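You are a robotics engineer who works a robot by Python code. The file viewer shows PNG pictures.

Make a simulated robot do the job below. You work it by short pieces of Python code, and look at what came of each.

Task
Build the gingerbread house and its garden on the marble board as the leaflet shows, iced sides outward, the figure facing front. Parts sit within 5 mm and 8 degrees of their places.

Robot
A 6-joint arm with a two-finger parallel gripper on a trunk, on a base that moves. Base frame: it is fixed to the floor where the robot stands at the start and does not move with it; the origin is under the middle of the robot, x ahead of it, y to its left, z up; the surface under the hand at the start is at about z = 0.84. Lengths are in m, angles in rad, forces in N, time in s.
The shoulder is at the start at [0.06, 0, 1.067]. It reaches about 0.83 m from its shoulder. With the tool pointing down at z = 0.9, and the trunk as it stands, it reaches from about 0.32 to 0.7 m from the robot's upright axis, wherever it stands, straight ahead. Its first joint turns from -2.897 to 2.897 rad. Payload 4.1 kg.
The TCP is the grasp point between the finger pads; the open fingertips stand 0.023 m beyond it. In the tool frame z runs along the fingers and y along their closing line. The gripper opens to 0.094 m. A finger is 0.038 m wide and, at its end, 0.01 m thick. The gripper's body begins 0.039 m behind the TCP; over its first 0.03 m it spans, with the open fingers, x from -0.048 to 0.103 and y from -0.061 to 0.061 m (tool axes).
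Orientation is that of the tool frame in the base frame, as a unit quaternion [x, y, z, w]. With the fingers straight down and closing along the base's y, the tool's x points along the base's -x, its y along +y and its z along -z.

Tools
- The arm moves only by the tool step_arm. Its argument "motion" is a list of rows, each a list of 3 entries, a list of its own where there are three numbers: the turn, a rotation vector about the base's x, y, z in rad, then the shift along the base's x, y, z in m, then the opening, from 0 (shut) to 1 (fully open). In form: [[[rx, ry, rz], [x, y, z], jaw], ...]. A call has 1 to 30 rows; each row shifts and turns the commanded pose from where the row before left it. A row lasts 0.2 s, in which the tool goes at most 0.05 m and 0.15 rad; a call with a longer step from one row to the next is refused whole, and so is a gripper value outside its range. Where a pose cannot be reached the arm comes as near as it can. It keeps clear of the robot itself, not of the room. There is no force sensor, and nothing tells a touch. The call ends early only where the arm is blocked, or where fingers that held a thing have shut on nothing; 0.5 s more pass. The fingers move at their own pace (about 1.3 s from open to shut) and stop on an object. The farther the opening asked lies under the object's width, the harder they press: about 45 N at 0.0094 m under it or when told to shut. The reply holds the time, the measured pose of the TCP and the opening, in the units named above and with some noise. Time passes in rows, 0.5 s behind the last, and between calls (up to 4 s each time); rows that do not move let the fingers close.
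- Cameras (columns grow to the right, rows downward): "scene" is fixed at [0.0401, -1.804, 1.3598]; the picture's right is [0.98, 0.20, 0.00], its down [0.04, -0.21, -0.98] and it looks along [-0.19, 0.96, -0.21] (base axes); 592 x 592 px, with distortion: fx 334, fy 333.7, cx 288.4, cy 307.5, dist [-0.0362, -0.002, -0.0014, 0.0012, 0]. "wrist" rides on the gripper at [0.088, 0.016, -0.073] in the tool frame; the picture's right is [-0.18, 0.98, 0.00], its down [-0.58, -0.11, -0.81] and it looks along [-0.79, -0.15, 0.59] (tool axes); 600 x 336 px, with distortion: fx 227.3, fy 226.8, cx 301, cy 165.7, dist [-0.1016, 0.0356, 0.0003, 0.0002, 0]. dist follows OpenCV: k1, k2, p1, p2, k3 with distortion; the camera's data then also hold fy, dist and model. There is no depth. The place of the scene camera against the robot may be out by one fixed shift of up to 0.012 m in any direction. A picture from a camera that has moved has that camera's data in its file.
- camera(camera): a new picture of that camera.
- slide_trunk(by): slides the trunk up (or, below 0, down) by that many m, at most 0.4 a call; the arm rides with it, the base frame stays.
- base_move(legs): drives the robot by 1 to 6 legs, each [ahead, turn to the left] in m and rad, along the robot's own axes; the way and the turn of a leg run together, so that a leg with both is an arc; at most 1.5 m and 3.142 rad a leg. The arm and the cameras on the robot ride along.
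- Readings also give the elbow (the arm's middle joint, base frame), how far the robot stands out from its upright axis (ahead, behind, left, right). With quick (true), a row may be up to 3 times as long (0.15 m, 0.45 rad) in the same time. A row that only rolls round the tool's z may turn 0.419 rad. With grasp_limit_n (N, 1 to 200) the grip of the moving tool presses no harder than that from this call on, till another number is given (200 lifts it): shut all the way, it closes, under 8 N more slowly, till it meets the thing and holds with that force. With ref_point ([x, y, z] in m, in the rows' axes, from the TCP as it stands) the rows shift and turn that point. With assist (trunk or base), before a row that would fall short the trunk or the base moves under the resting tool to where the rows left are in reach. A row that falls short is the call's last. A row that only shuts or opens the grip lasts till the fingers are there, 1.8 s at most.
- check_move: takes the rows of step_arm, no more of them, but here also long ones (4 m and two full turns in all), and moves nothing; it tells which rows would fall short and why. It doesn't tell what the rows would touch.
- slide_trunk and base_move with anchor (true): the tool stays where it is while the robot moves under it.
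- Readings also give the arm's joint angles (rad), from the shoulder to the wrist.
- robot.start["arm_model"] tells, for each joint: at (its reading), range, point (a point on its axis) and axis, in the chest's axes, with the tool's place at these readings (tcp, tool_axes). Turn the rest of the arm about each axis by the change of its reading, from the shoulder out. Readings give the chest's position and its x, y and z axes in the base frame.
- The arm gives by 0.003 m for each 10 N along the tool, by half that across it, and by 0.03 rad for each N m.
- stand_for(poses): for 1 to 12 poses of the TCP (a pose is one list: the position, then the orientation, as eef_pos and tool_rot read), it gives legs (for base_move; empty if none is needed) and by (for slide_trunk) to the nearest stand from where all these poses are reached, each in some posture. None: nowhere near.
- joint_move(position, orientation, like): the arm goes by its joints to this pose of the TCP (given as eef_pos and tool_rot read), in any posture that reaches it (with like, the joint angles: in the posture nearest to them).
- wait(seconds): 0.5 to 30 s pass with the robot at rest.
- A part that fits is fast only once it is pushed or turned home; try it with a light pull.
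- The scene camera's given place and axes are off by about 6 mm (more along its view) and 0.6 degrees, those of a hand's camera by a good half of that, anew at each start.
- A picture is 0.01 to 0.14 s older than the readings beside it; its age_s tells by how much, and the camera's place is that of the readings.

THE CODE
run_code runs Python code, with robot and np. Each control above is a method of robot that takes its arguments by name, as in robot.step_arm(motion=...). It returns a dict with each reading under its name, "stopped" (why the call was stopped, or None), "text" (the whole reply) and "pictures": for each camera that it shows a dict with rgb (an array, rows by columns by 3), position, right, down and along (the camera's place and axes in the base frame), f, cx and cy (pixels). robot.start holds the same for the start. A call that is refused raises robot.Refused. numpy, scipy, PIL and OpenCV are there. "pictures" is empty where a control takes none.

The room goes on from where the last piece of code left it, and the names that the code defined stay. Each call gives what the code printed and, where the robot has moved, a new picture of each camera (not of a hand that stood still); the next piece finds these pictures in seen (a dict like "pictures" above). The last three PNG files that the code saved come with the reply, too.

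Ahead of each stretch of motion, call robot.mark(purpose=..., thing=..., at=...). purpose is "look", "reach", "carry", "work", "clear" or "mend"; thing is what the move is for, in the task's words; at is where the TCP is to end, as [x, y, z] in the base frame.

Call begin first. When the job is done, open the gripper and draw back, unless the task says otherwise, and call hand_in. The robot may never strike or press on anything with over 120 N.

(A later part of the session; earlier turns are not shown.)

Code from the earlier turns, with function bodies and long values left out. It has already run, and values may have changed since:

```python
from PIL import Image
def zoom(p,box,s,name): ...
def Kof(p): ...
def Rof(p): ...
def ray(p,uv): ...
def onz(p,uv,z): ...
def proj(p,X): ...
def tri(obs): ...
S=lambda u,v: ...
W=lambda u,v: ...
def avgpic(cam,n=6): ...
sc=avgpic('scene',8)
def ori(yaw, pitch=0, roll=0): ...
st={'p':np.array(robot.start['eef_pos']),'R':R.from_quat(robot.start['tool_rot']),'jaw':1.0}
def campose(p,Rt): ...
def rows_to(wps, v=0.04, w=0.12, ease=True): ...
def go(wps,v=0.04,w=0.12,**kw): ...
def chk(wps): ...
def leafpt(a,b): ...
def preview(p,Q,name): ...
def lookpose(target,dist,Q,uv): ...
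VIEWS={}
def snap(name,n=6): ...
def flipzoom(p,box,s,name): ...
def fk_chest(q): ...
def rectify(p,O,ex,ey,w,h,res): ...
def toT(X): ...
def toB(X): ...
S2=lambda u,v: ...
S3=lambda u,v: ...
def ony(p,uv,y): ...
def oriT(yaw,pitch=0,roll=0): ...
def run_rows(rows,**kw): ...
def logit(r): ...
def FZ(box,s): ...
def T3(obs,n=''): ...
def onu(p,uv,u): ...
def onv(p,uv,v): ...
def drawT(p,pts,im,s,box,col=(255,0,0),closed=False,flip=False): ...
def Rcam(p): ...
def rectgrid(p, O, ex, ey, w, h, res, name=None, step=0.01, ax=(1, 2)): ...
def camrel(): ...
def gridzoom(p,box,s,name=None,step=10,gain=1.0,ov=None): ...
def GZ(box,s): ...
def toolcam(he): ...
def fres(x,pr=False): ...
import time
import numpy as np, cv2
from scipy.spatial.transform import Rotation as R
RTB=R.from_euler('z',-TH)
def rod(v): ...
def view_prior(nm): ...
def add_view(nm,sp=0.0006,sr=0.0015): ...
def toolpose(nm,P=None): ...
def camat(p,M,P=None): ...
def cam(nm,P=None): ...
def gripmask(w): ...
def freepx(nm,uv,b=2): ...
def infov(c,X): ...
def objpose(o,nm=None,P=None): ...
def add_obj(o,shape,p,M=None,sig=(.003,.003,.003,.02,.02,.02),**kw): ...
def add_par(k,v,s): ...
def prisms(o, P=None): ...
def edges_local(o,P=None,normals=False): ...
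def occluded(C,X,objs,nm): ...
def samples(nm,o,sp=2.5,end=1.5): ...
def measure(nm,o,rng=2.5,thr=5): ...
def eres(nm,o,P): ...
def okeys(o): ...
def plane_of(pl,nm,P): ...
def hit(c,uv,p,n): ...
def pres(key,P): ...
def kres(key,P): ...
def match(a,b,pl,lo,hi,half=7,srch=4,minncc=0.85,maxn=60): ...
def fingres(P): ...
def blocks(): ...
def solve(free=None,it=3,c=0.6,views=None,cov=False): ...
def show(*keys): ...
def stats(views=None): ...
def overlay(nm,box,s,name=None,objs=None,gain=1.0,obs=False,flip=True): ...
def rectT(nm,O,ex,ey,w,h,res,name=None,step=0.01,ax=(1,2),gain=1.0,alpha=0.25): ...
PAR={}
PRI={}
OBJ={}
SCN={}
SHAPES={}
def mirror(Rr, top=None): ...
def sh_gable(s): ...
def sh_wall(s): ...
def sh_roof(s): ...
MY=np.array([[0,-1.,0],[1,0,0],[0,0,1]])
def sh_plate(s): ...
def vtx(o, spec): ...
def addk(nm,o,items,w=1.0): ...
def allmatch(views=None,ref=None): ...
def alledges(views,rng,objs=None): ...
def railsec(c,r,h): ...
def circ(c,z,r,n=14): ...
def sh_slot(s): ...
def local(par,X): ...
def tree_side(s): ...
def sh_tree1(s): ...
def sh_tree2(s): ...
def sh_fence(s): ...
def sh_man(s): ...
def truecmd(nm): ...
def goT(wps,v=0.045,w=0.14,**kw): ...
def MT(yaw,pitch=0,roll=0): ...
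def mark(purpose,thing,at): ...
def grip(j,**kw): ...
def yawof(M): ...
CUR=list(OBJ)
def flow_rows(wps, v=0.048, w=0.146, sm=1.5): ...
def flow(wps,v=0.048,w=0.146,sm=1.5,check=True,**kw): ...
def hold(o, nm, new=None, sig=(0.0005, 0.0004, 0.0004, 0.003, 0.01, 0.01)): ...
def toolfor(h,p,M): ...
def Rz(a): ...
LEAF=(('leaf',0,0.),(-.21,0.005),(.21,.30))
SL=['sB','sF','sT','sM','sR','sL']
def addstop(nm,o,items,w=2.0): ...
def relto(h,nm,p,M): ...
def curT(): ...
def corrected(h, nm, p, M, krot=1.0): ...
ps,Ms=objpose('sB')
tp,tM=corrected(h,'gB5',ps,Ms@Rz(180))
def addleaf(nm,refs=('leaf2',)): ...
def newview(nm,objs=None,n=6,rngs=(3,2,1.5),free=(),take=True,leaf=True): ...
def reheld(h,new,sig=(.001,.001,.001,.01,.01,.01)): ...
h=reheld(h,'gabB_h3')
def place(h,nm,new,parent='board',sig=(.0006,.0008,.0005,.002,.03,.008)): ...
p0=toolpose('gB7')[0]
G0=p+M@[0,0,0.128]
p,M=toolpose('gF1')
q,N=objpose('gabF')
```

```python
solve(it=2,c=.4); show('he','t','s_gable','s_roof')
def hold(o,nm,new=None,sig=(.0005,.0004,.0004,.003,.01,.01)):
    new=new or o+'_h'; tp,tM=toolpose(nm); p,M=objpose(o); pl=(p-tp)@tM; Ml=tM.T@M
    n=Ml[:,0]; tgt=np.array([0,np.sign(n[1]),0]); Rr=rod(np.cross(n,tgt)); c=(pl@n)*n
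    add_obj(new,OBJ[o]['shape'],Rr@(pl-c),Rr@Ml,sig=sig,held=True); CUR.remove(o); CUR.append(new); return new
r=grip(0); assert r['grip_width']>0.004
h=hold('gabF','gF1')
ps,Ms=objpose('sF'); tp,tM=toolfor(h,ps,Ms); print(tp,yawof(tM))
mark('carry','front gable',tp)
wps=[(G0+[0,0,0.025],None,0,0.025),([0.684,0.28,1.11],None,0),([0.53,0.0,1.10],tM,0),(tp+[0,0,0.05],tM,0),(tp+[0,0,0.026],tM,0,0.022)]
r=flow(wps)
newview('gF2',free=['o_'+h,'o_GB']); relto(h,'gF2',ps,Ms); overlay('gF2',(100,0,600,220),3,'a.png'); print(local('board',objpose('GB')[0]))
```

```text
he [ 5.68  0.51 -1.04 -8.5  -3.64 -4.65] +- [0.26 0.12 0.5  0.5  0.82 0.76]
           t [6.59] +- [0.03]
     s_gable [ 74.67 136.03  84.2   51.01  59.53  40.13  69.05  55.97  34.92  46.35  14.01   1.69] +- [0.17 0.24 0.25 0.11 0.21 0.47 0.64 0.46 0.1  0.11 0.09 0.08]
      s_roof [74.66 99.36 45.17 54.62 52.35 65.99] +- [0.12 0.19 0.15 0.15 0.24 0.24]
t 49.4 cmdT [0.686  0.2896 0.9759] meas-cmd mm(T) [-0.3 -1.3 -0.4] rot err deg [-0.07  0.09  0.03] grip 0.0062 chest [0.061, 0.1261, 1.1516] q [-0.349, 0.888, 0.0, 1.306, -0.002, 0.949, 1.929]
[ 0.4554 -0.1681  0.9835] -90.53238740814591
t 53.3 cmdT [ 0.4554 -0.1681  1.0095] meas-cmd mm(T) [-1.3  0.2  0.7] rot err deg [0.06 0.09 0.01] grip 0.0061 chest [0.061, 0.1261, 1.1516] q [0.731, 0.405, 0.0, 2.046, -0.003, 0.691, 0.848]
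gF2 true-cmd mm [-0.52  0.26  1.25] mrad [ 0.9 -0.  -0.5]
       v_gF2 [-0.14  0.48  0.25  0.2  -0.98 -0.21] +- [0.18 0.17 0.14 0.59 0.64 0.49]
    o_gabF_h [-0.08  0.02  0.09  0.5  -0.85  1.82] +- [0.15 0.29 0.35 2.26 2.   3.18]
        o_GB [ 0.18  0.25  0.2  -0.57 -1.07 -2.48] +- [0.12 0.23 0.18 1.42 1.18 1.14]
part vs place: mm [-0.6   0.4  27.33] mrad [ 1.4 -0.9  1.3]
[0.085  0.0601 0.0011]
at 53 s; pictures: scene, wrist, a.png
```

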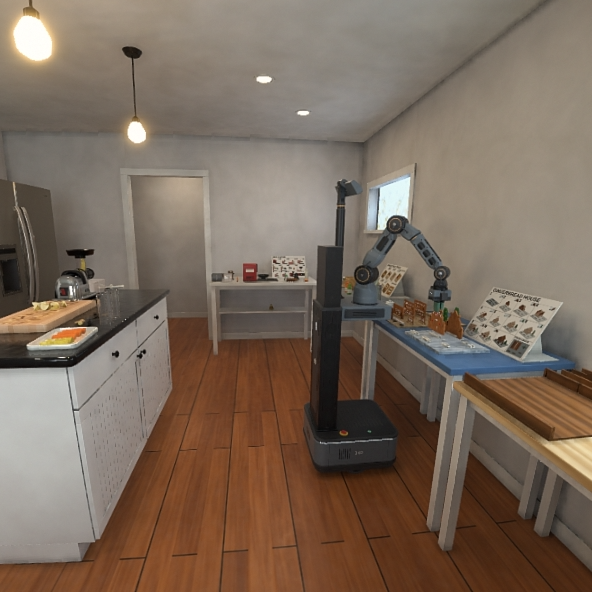

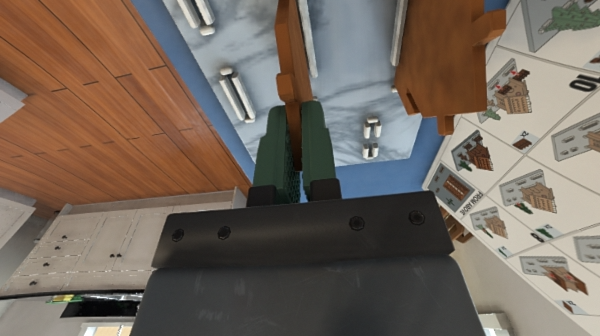

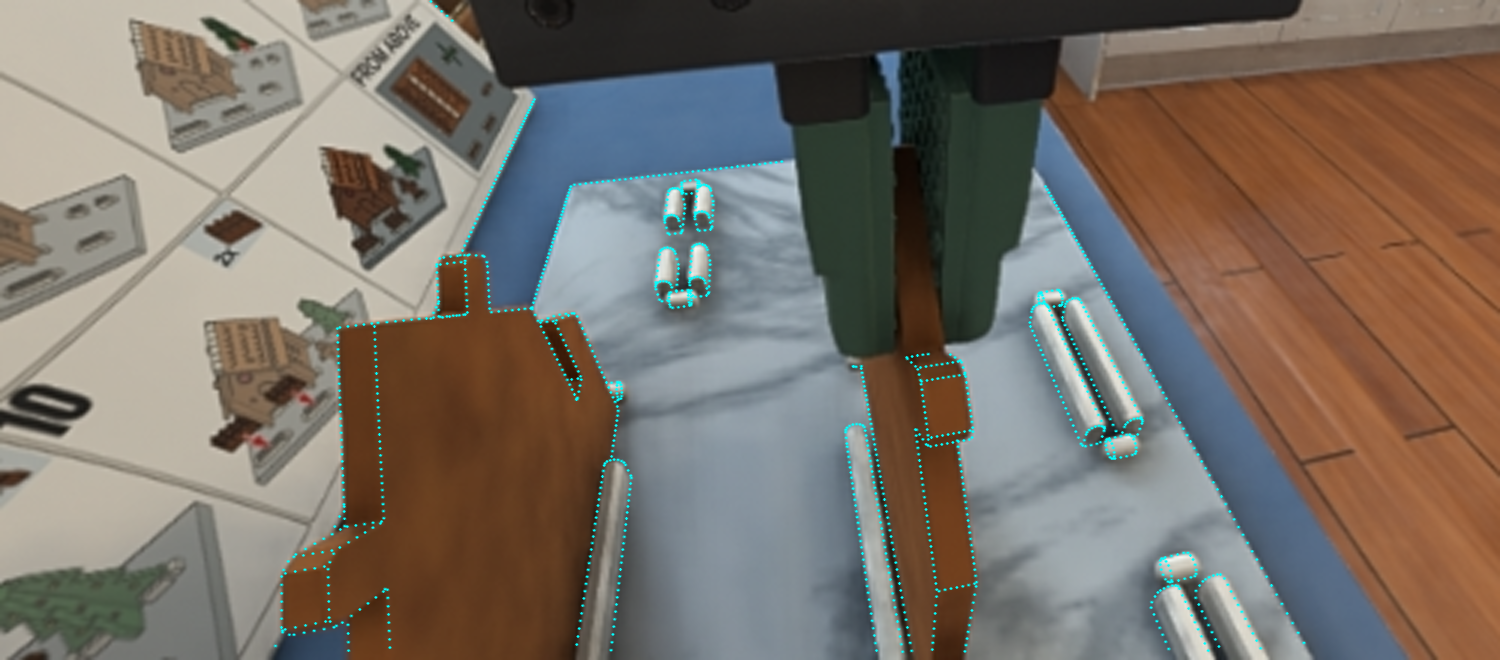

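```python
tp,tM=corrected(h,'gF2',ps,Ms)
mark('carry','front gable',tp)
r=flow([(tp+[0,0,0.016],tM,0,0.008),(tp+[0,0,-0.001],tM,0,0.005)],sm=1)
h=reheld(h,'gabF_h2')
newview('gF3',free=['o_'+h]); d,_=relto(h,'gF3',ps,Ms)
assert d[2]<0.002
place(h,'gF3','GF'); p0=toolpose('gF3')[0]
mark('clear','front gable',p0+[0,0,.06])
def release(j,dz=0.0015,n=3): return run_rows([[[0,0,0],[0,0,dz],j]]+[[[0,0,0],[0,0,0],j]]*(n-1))
release(0.3)
newview('gF4',free=['o_GF']); overlay('gF4',(100,0,600,220),3,'a.png')
def inboard(*os):
    bp,bM=objpose('board')
    for o in os:
        p,M=objpose(o); N=bM.T@M; a=np.round(yawof(N)/90)*90; print(o,np.round((p-bp)@bM*1e3,2),np.round(R.from_matrix(N@Rz(-a)).as_rotvec()*1e3,1))
inboard('GF','GB')
```

```text
t 54.7 cmdT [ 0.4561 -0.1683  0.9812] meas-cmd mm(T) [-0.8  0.6  3.1] rot err deg [0.14 0.04 0.09] grip 0.0061 chest [0.0607, 0.1261, 1.1517] q [0.731, 0.473, 0.0, 2.046, -0.003, 0.623, 0.85]
gF3 true-cmd mm [-0.13 -0.29  3.01] mrad [ 1.7 -0.2  0.6]
       v_gF3 [ 0.21  0.27 -0.39  0.42  0.07 -0.56] +- [0.11 0.1  0.07 0.52 0.56 0.28]
   o_gabF_h2 [-0.1   0.16  0.31 -0.02  1.68  0.81] +- [0.28 0.59 0.78 5.77 2.74 4.17]
part vs place: mm [ 0.31 -0.3   1.07] mrad [0.7 1.6 1.9]
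t 55.5 cmdT [ 0.4561 -0.1683  0.9827] meas-cmd mm(T) [-0.8  0.6  1.4] rot err deg [0.14 0.04 0.09] grip 0.0283 chest [0.061, 0.126, 1.1515] q [0.731, 0.471, 0.0, 2.047, -0.003, 0.623, 0.85]
gF4 true-cmd mm [-0.17 -0.3   1.35] mrad [ 1.8 -0.8  0.6]
       v_gF4 [ 0.16  0.26 -0.4   0.52 -0.41 -0.6 ] +- [0.1  0.1  0.07 0.5  0.53 0.28]
        o_GF [-0.16 -0.09 -0.01 -0.34 -4.65  0.84] +- [0.2  0.3  0.27 1.78 1.71 1.63]
GF [-14.86  59.63   1.06] [ 0.4 -3.1  2.8]
GB [85.04 60.15  1.07] [-0.9 -1.   1.5]
at 56 s; pictures: scene, wrist, a.png
```

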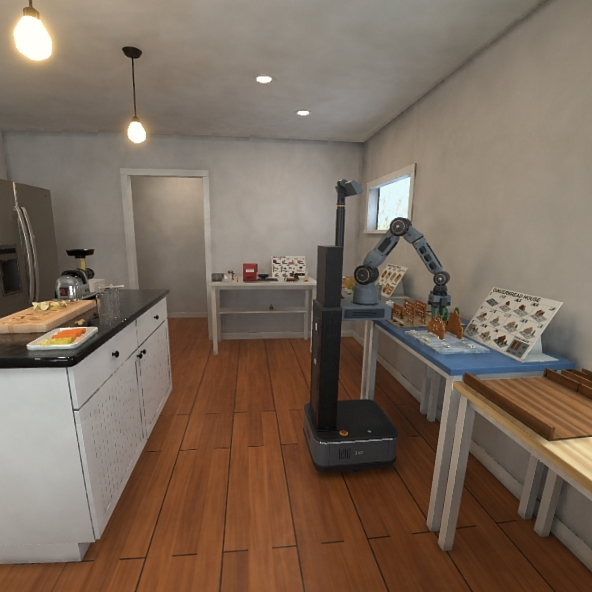

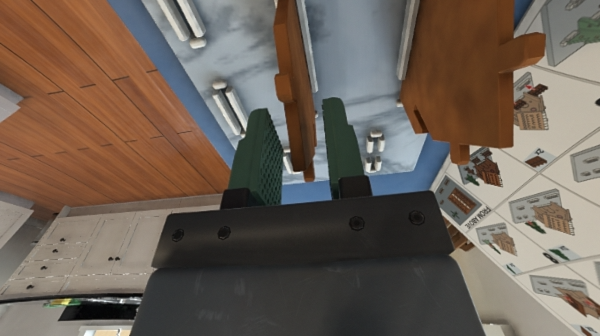

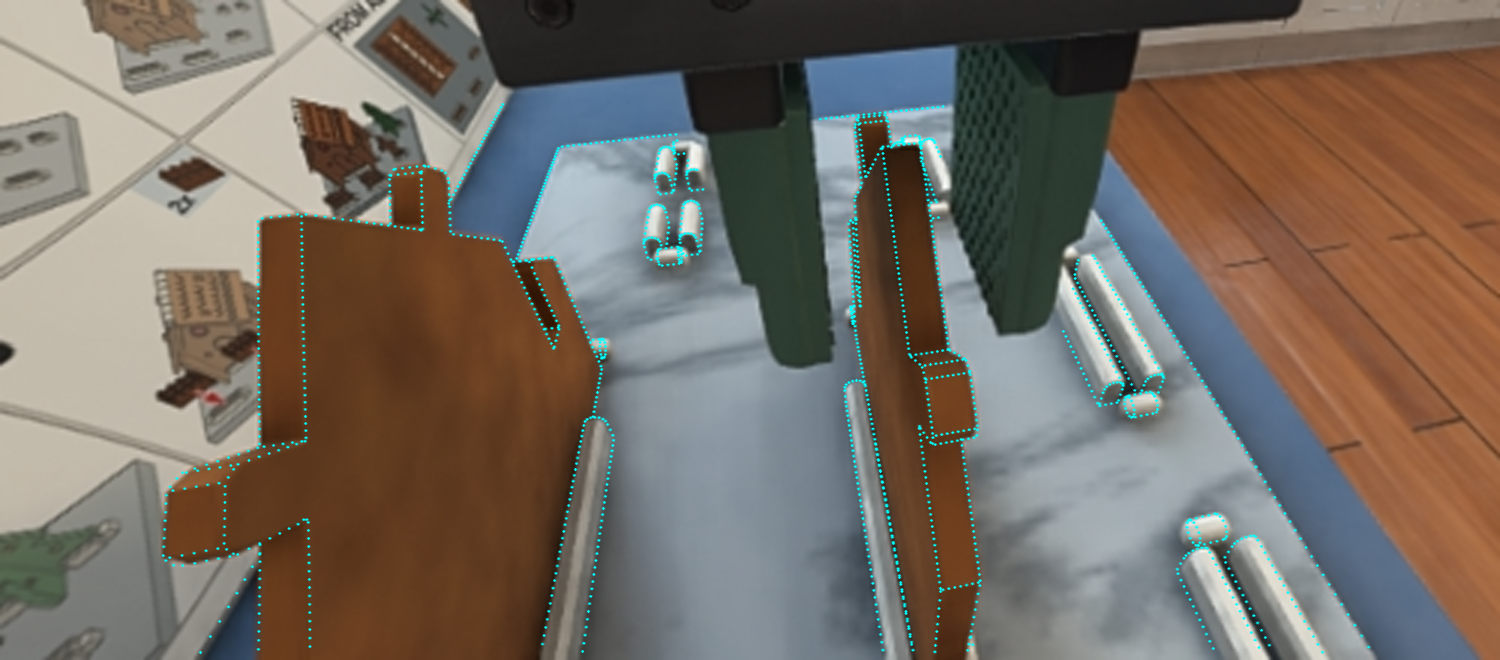

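```python
c=camat(np.zeros(3),np.eye(3))
print('plate low edge z=-.039',hit(c,[(168,214),(300,203),(435,191)],np.array([0,0,-.039]),np.array([0,0,1.])))
for x in(.025,.03): print(x,hit(c,[(168,214),(435,191),(152,266),(455,250),(150,275),(460,262),(130,335),(486,335)],np.array([x,0,0]),np.array([1.,0,0])))
s2=avgpic('scene',8)
uv=proj(s2,[st['p']])[0]; print(uv)
a=cv2.resize(s2['rgb'][270:330,410:465],None,fx=13,fy=13,interpolation=cv2.INTER_CUBIC); b=cv2.resize(sc['rgb'][238:298,400:455],None,fx=13,fy=13,interpolation=cv2.INTER_CUBIC)
Image.fromarray(np.clip(np.hstack([a,b])*1.3,0,255).astype(np.uint8)).save('a.png')
```

```text
plate low edge z=-.039 [[ 0.0247 -0.0478 -0.039 ]
 [ 0.0251  0.0041 -0.039 ]
 [ 0.0243  0.0485 -0.039 ]]
0.025 [[ 0.025  -0.0475 -0.0391]
 [ 0.025   0.0482 -0.0394]
 [ 0.025  -0.047  -0.0583]
 [ 0.025   0.0476 -0.0581]
 [ 0.025  -0.0466 -0.0612]
 [ 0.025   0.0477 -0.0613]
 [ 0.025  -0.0465 -0.0774]
 [ 0.025   0.0472 -0.0773]]
0.03 [[ 0.03   -0.0428 -0.0417]
 [ 0.03    0.0459 -0.0419]
 [ 0.03   -0.0424 -0.0594]
 [ 0.03    0.0453 -0.0593]
 [ 0.03   -0.042  -0.0621]
 [ 0.03    0.0454 -0.0623]
 [ 0.03   -0.0419 -0.0772]
 [ 0.03    0.045  -0.077 ]]
[441.1855 311.0911]
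at 56 s; pictures: a.png
```

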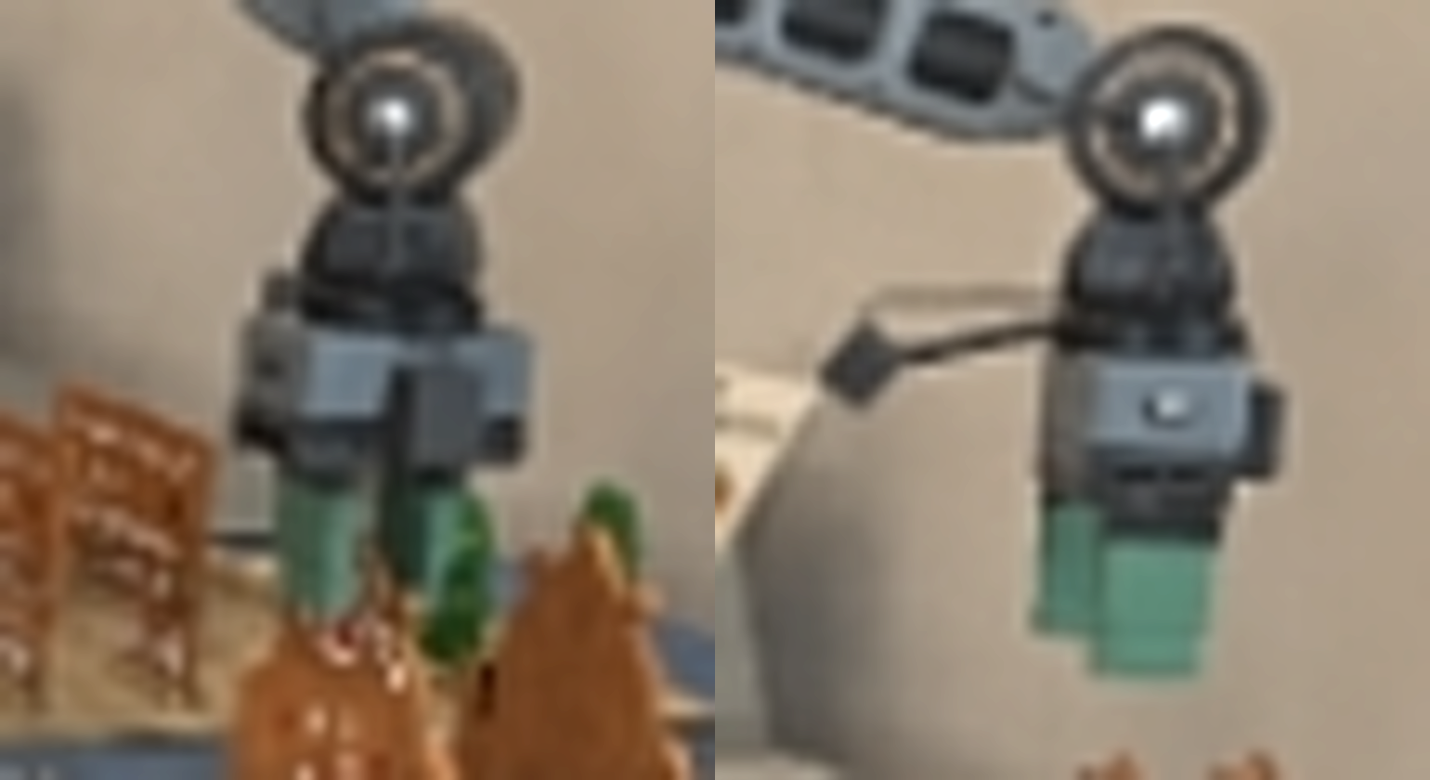

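```python
p,M=objpose('wallB'); G0=p+M@[0,0.004,0.078]; print(G0,yawof(M))
mark('reach','side wall',G0)
r=flow([(p0+[0,0,0.055],None,0.3,0.035),(G0+[0,0,0.09],MT(-90+yawof(M)),0.3),(G0+[0,0,0.04],None,0.3),(G0,None,0.3,0.022)])
newview('wB1',leaf=False); solve(it=2,c=.4); alledges(['wB1'],1.5); solve(it=1,c=.4); show('s_wall','o_wallA','o_wallB')
overlay('wB1',(0,0,600,220),2.5,'a.png')
p,M=toolpose('wB1'); q,N=objpose('wallB'); print((q+N@[0,0.004,.078]-p)@M, M.T@N)
```

```text
[0.4639 0.2962 0.926 ] -0.49224591790211736
t 59.2 cmdT [0.4639 0.2962 0.926 ] meas-cmd mm(T) [ 0.1 -1.5  1.3] rot err deg [-0.07  0.09 -0.03] grip 0.0283 chest [0.061, 0.1261, 1.1516] q [-0.574, 0.552, 0.0, 2.178, -0.002, 0.414, 2.154]
wB1 true-cmd mm [ 0.63 -0.67  0.93] mrad [-1.  -1.2 -2.3]
       v_wB1 [ 0.6   0.28 -0.64  1.08 -2.3  -1.48] +- [0.03 0.04 0.03 0.6  0.44 0.24]
      s_wall [75.09 75.12 45.71 54.54 39.58] +- [0.13 0.18 0.22 0.17 0.33]
     o_wallA [-3.96 -5.09  0.    0.   12.52  0.02] +- [0.43 0.21 0.   0.   3.12 1.07]
     o_wallB [ -2.66  -3.     0.     0.   -16.29   0.49] +- [0.36 0.18 0.   0.   1.26 1.01]
[ 0.0009 -0.0006  0.0013] [[ 0.0016  1.     -0.0013]
 [ 0.9999 -0.0017 -0.0158]
 [-0.0158 -0.0013 -0.9999]]
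at 59 s; pictures: scene, wrist, a.png
```

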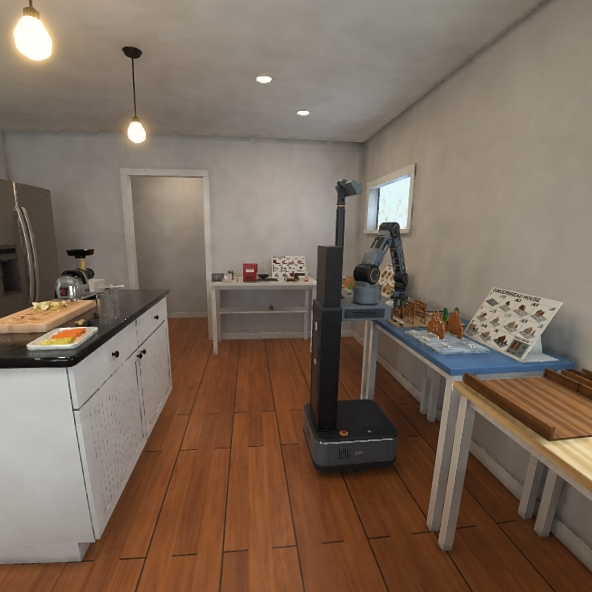

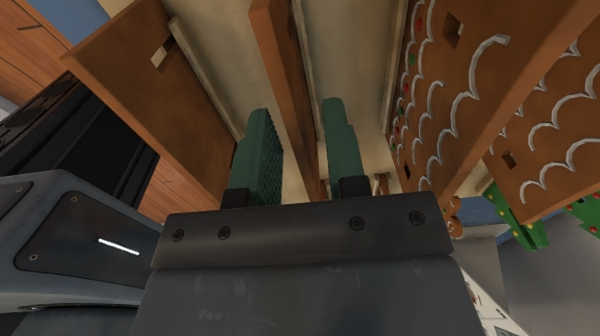

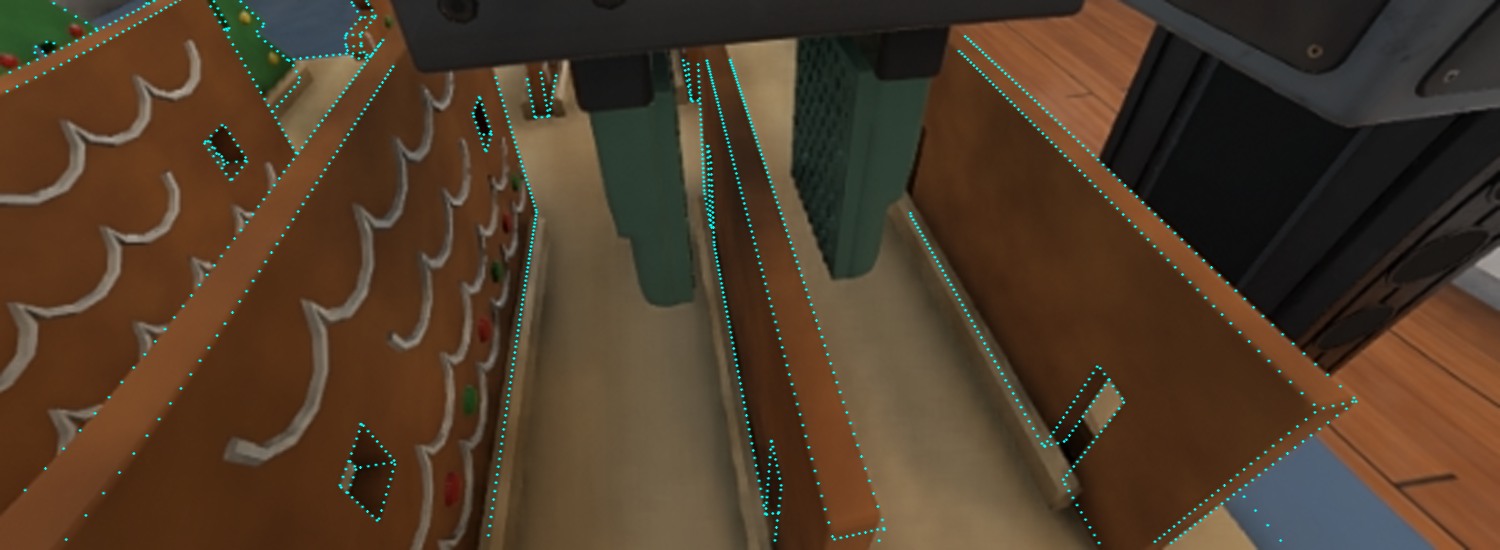

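```python
Image.fromarray(np.hstack([overlay('wB1',(235,0,315,70),9,gain=1.6),overlay('wB1',(235,0,315,70),9,objs=[],gain=1.6)])).save('a.png')
overlay('rack1b',(315,0,510,105),7.5,'b.png',gain=1.2); overlay('wB1',(40,0,240,130),7,'c.png',gain=1.5);
```

```text
at 59 s; pictures: a.png, b.png, c.png
```

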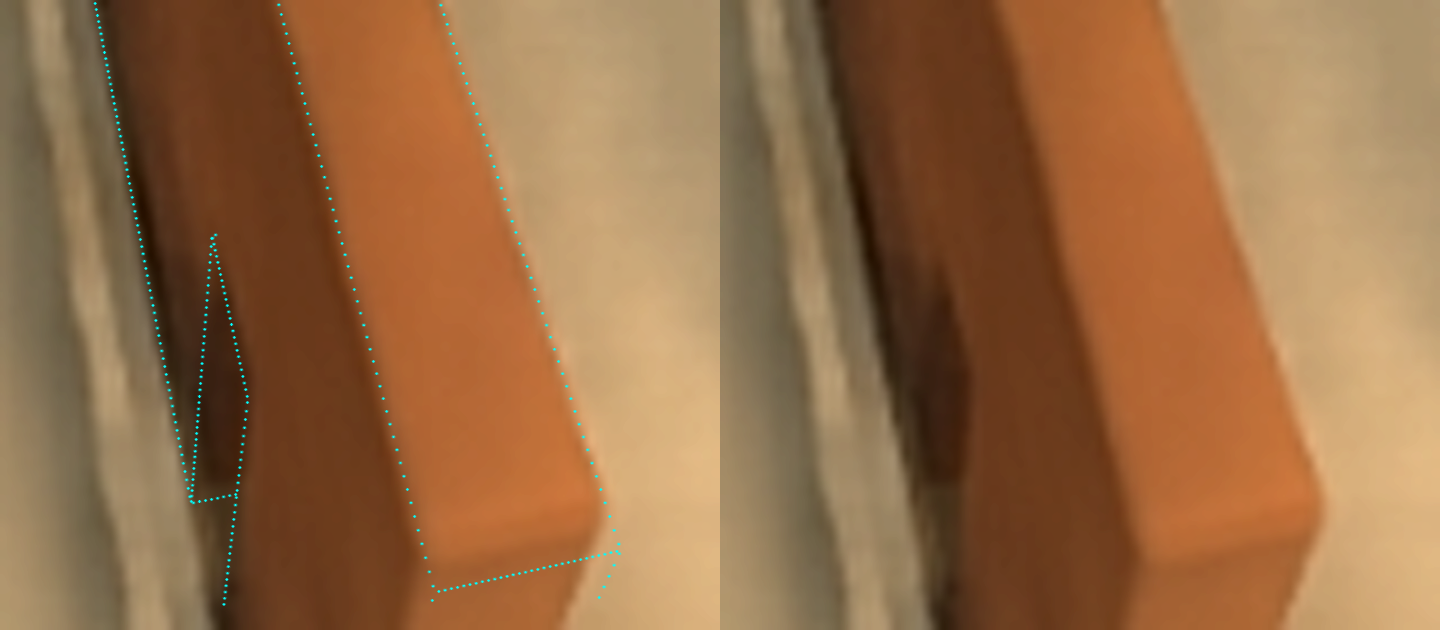

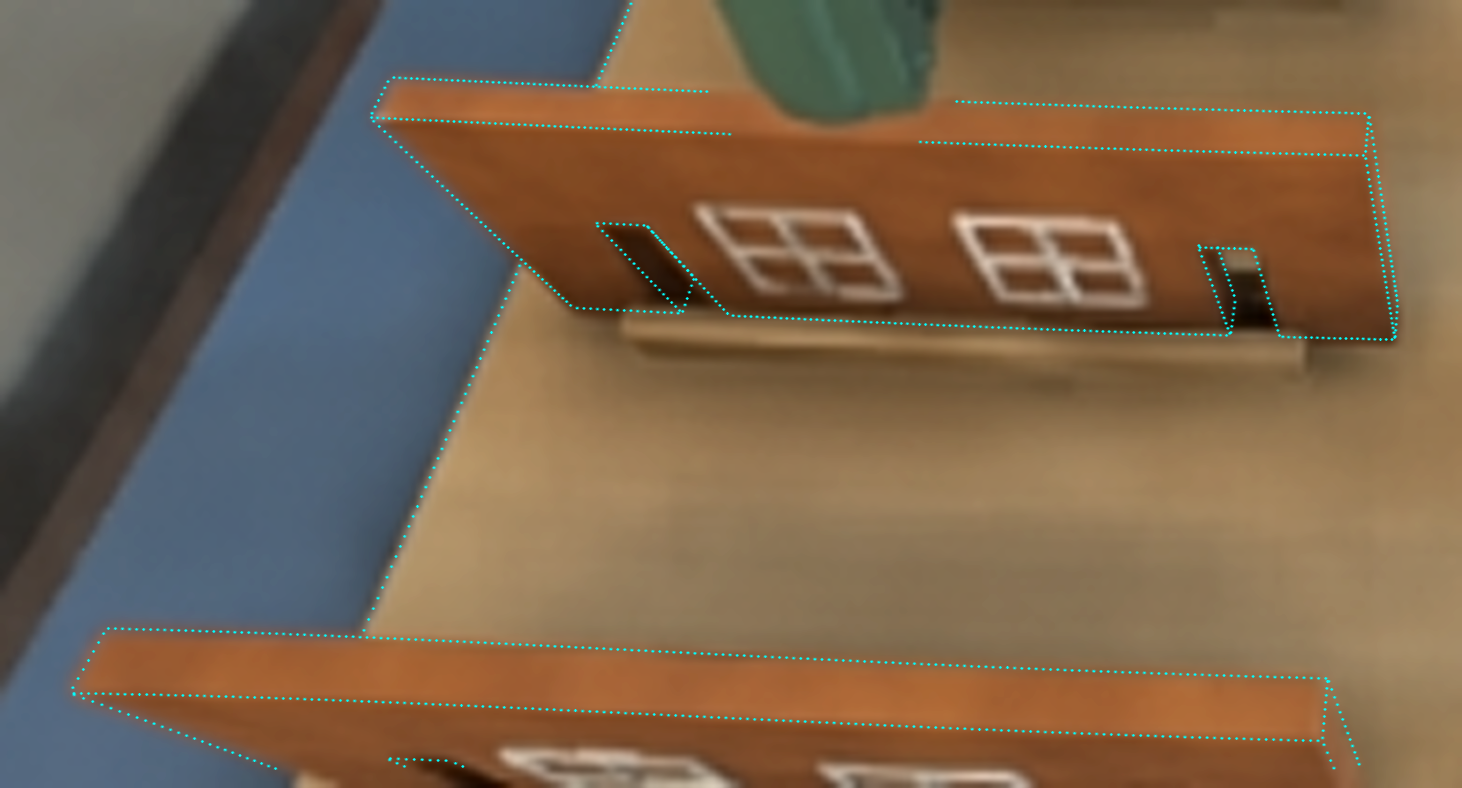

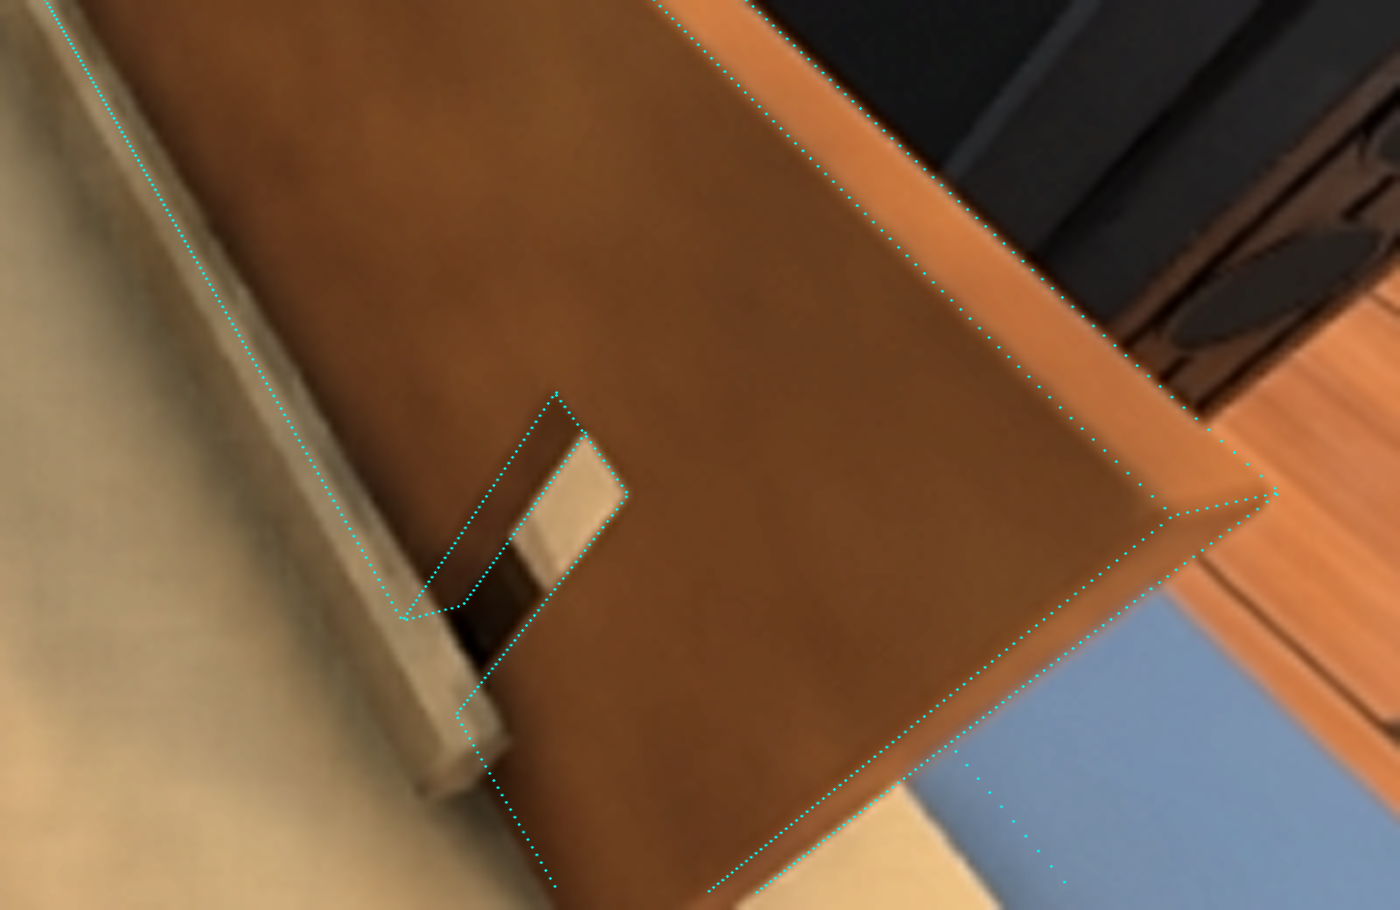

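```python
def sh_rrails(s):
    pr=[]
    for o in('wallA','wallB','roofA','roofB','gabF','gabB','fenA','fenB','man','tree1','tree2'):
        L=0.061 if OBJ[o]['shape'] in('wall','roof','gable') else 0.033
        for sg in(-1,1): pr.append(([[(sg*.007+.0035,0),(sg*.007+.0035,.012),(sg*.007-.0035,.012),(sg*.007-.0035,0)]],L,RR[o],MY))
    return {'prisms':pr}
RR={o:OBJ[o]['p']+PAR['o_'+o][:3] for o in('wallA','wallB','roofA','roofB','gabF','gabB','fenA','fenB','man','tree1','tree2')}
SHAPES['rrails']=sh_rrails; add_par('s_rrails',[0],1e-6); add_obj('rrails','rrails',[0,0,0],sig=[1e-6]*6,parent='rack',nofit=True); CUR.append('rrails')
for nm in SCN: SCN[nm].append('rrails')
Z=FZ((235,0,315,70),9)
addk('wB1','wallB',[(0,5,1,Z(423,563)),(0,5,-1,Z(607,521))],1.5)
t0=time.time()
for rng in(2.5,1.5):
    alledges(VIEWS,rng); solve(it=2,c=rng/4)
print(time.time()-t0)
show('he','t','s_wall','s_gable','s_roof','o_wallA','o_wallB','o_rack','o_board'); inboard('GF','GB')
Image.fromarray(np.hstack([overlay('wB1',(235,0,315,70),9,gain=1.6,objs=['wallB']),overlay('wB1',(235,0,315,70),9,objs=[],gain=1.6)])).save('a.png')
p,M=toolpose('wB1'); q,N=objpose('wallB'); print((q+N@[0,0.004,.078]-p)@M)
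```

```text
7.06743597984314
          he [ 5.7   0.52 -0.91 -8.9  -2.97 -4.74] +- [0.21 0.11 0.45 0.44 0.72 0.69]
           t [6.6] +- [0.02]
      s_wall [74.79 75.8  45.56 54.3  40.82] +- [0.13 0.19 0.19 0.16 0.35]
     s_gable [ 74.59 136.18  84.78  51.16  59.49  40.02  69.16  56.21  34.89  46.33  13.95   1.72] +- [0.14 0.23 0.22 0.09 0.17 0.37 0.52 0.38 0.08 0.09 0.07 0.06]
      s_roof [74.76 99.85 45.25 54.67 52.62 66.33] +- [0.1  0.18 0.12 0.1  0.21 0.21]
     o_wallA [-2.53 -4.91  0.    0.    1.66  1.13] +- [0.44 0.2  0.   0.   3.34 1.07]
     o_wallB [-3.16 -3.78  0.    0.   -3.    0.63] +- [0.39 0.17 0.   0.   2.06 0.99]
      o_rack [-1.57  5.39  4.66  0.    0.   -9.49] +- [0.4  0.2  0.46 0.   0.   0.78]
     o_board [-3.19  6.51  5.05  0.    0.   -9.68] +- [0.24 0.26 0.46 0.   0.   0.8 ]
GF [-14.81  59.73   0.93] [ 0.4 -3.7  2.4]
GB [85.15 60.23  0.75] [-0.6 -2.   1.1]
[ 0.0003 -0.0005  0.0017]
at 59 s; pictures: a.png
```

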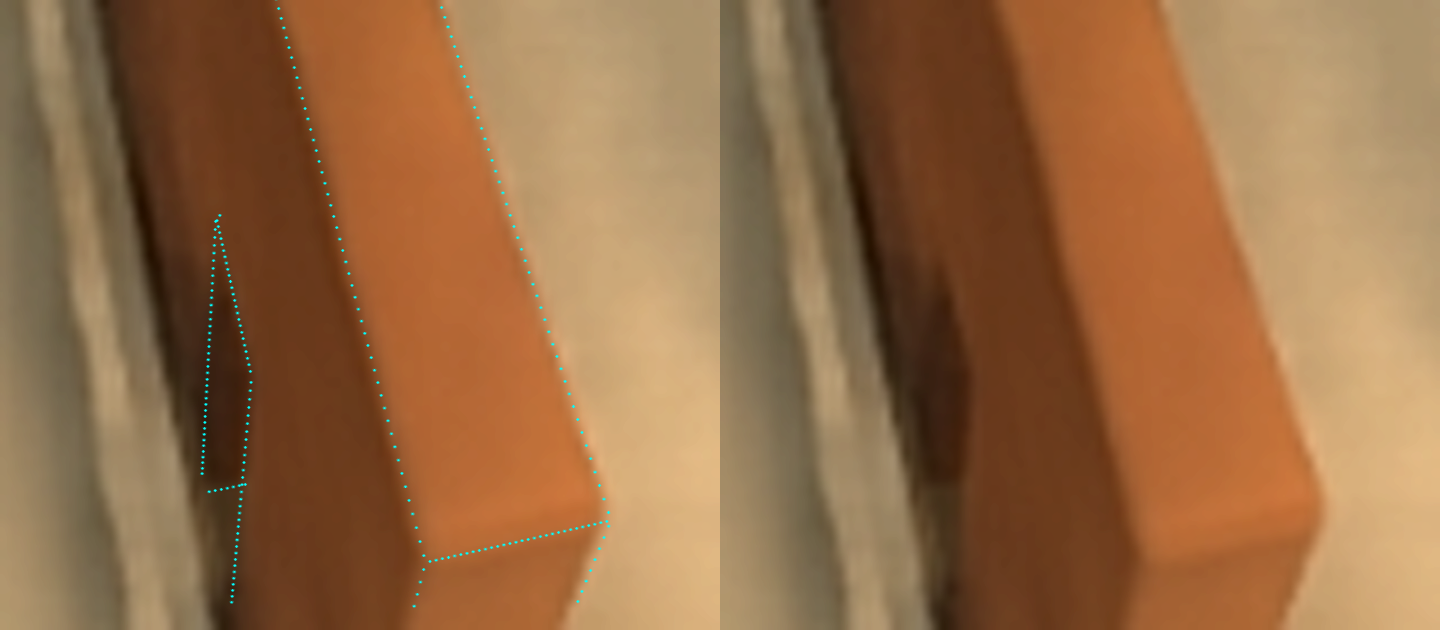

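```python
def gpt(o,side,a,z):
    p,M=objpose(o); s=side*np.sign(M[1,1]); return p+M@[0,s*a,z]
def wallplace(side,zz=0.04):
    a=gpt('GF',side,.0553,zz); b=gpt('GB',side,.0553,zz); c=(a+b)/2-[0,0,zz]
    return c,Rz(np.degrees(np.arctan2((b-a)[1],(b-a)[0]))-90*side)
r=grip(0); assert r['grip_width']>0.004
h=hold('wallB','wB1')
ps,Ms=wallplace(-1); tp,tM=toolfor(h,ps,Ms); print(ps,tp,yawof(tM))
mark('carry','side wall',tp)
wps=[(G0+[0,0,0.025],None,0,0.025),([0.466,0.285,1.05],None,0),([0.49,0.0,1.095],MT(-25),0),([tp[0],tp[1]+0.01,1.095],tM,0),(tp+[0,-0.001,0.125],tM,0),(tp+[0,0,0.093],tM,0,0.02)]
r=flow(wps)
newview('wB2',free=['o_'+h,'o_GB','o_GF']); ps,Ms=wallplace(-1); relto(h,'wB2',ps,Ms); overlay('wB2',(100,0,600,220),3,'a.png'); inboard('GF','GB')
```

```text
t 60.9 cmdT [0.4639 0.2962 0.926 ] meas-cmd mm(T) [ 1.2 -0.7  0.3] rot err deg [ 0.   -0.   -0.03] grip 0.0067 chest [0.061, 0.1261, 1.1516] q [-0.576, 0.555, 0.0, 2.176, -0.003, 0.414, 2.155]
[ 0.505  -0.2241  0.8559] [ 0.5013 -0.2241  0.9356] -0.24282761856306312
t 65.2 cmdT [ 0.5013 -0.2241  1.0286] meas-cmd mm(T) [-0.  -1.2  1. ] rot err deg [-0.26 -0.08 -0.2 ] grip 0.0066 chest [0.061, 0.1259, 1.1516] q [0.756, 0.545, 0.0, 1.74, 0.0, 0.852, -0.752]
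wB2 true-cmd mm [ 0.35 -0.51  1.44] mrad [-2.8 -2.6 -4. ]
       v_wB2 [-0.48  0.23  0.71 -0.02 -0.79  0.09] +- [0.09 0.11 0.11 0.33 0.56 0.27]
   o_wallB_h [-0.29 -0.23 -0.05  0.46 -0.18 -2.6 ] +- [0.12 0.26 0.38 2.5  2.16 2.98]
        o_GB [ 0.03  0.16 -0.1  -0.84  0.45 -3.17] +- [0.08 0.1  0.05 0.85 0.84 0.71]
        o_GF [-0.2   0.01  0.01 -0.46 -3.96  0.99] +- [0.17 0.22 0.15 1.68 1.53 1.3 ]
part vs place: mm [ 0.78 -1.05 94.31] mrad [-2.6 -2.1 -6.5]
GF [-14.91  59.74   1.08] [ 0.3 -2.4  2.9]
GB [85.19 60.23  0.77] [-0.6 -2.5  0.8]
at 65 s; pictures: scene, wrist, a.png
```

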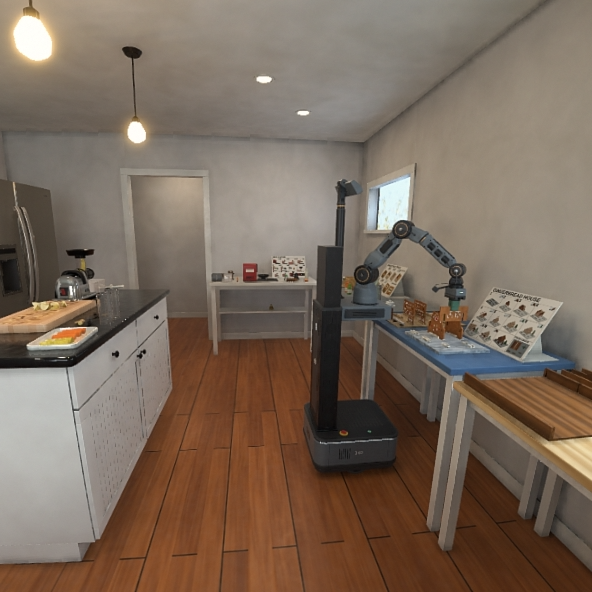

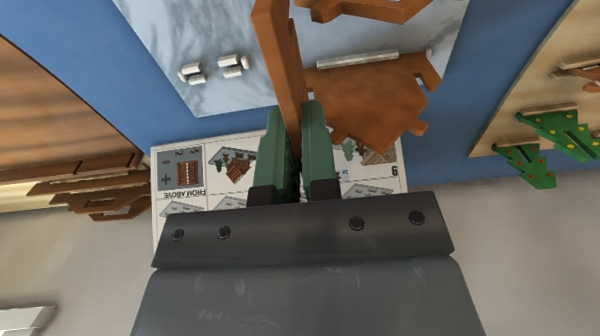

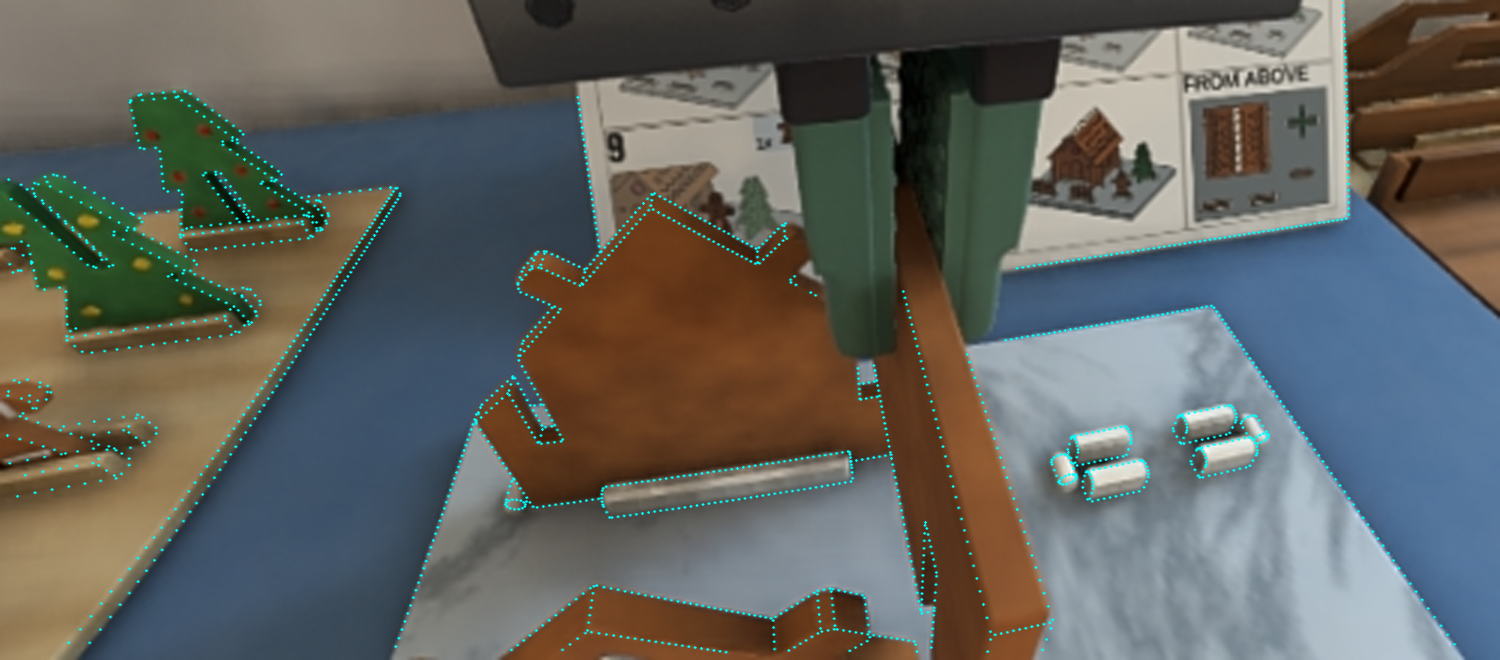

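```python
def pair(nm,box,s,name,gain=1.5,objs=None): Image.fromarray(np.hstack([overlay(nm,box,s,gain=gain,objs=objs),overlay(nm,box,s,objs=[],gain=gain)])).save(name)
pair('wB2',(240,0,330,75),8,'a.png')
```

```text
at 65 s; pictures: a.png
```

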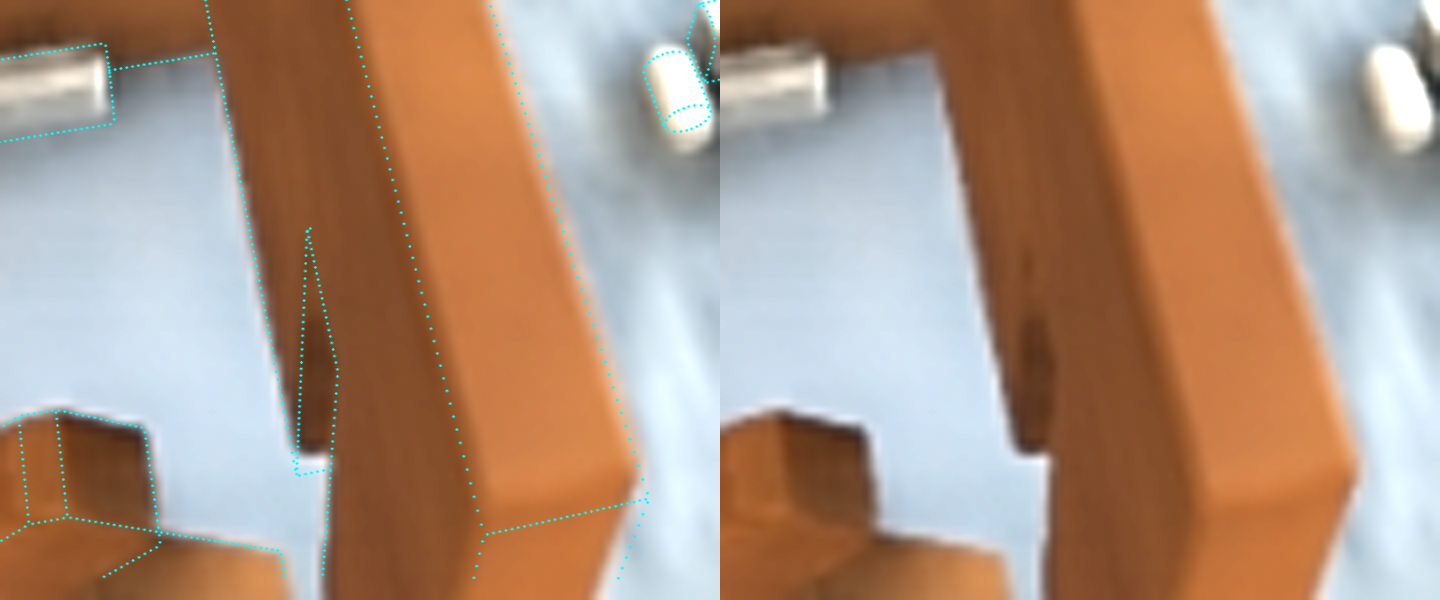

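```python
Z=FZ((240,0,330,75),8)
PRI['o_'+h][1][:]=[.0005,.001,.001,.003,.01,.01]
addk('wB2',h,[(0,5,1,Z(478,515)),(0,5,-1,Z(640,479))],2)
for rng in(3,2,1.5):
    solve(['v_wB2','o_'+h],it=2,c=rng/4); measure('wB2',h,rng)
solve(['v_wB2','o_'+h],it=2,c=.4); show('o_'+h); relto(h,'wB2',ps,Ms)
pair('wB2',(240,0,330,75),8,'a.png')
tp,tM=corrected(h,'wB2',ps,Ms,krot=0.7)
r=flow([(tp+[0,0,0.082],tM,0,0.008),(tp+[0,0,0.052],tM,0,0.012)],sm=1)
newview('wB3',free=['o_GB','o_GF']); ps,Ms=wallplace(-1); relto(h,'wB3',ps,Ms); overlay('wB3',(100,0,600,220),3,'b.png'); inboard('GF','GB')
```

```text
o_wallB_h [-0.37 -1.12 -0.52  0.22  0.05 -2.08] +- [0.13 0.34 0.75 2.71 2.51 2.89]
part vs place: mm [ 1.68 -1.14 93.84] mrad [-2.8 -2.3 -6. ]
t 66.6 cmdT [ 0.4998 -0.2232  0.9867] meas-cmd mm(T) [-0.2  1.1  1.6] rot err deg [-0.3   0.28  0.11] grip 0.0066 chest [0.0612, 0.126, 1.1516] q [0.754, 0.625, 0.0, 1.756, -0.007, 0.761, -0.752]
wB3 true-cmd mm [ 1.06 -0.19  1.13] mrad [-4.4  4.8 -0.1]
       v_wB3 [ 0.31 -0.64 -0.55 -0.58  0.02 -0.21] +- [0.06 0.08 0.08 0.27 0.44 0.25]
        o_GB [ 0.02  0.19 -0.08 -0.75  0.47 -3.08] +- [0.08 0.09 0.05 0.78 0.77 0.68]
        o_GF [-0.11  0.09  0.14  0.1  -4.88  0.09] +- [0.15 0.16 0.1  1.33 1.31 0.9 ]
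part vs place: mm [ 0.17  0.12 51.6 ] mrad [-2.5  6.6  3.5]
GF [-14.81  59.82   1.21] [ 0.8 -3.3  2. ]
GB [85.2  60.21  0.79] [-0.7 -2.6  0.9]
at 67 s; pictures: scene, wrist, a.png, b.png
```

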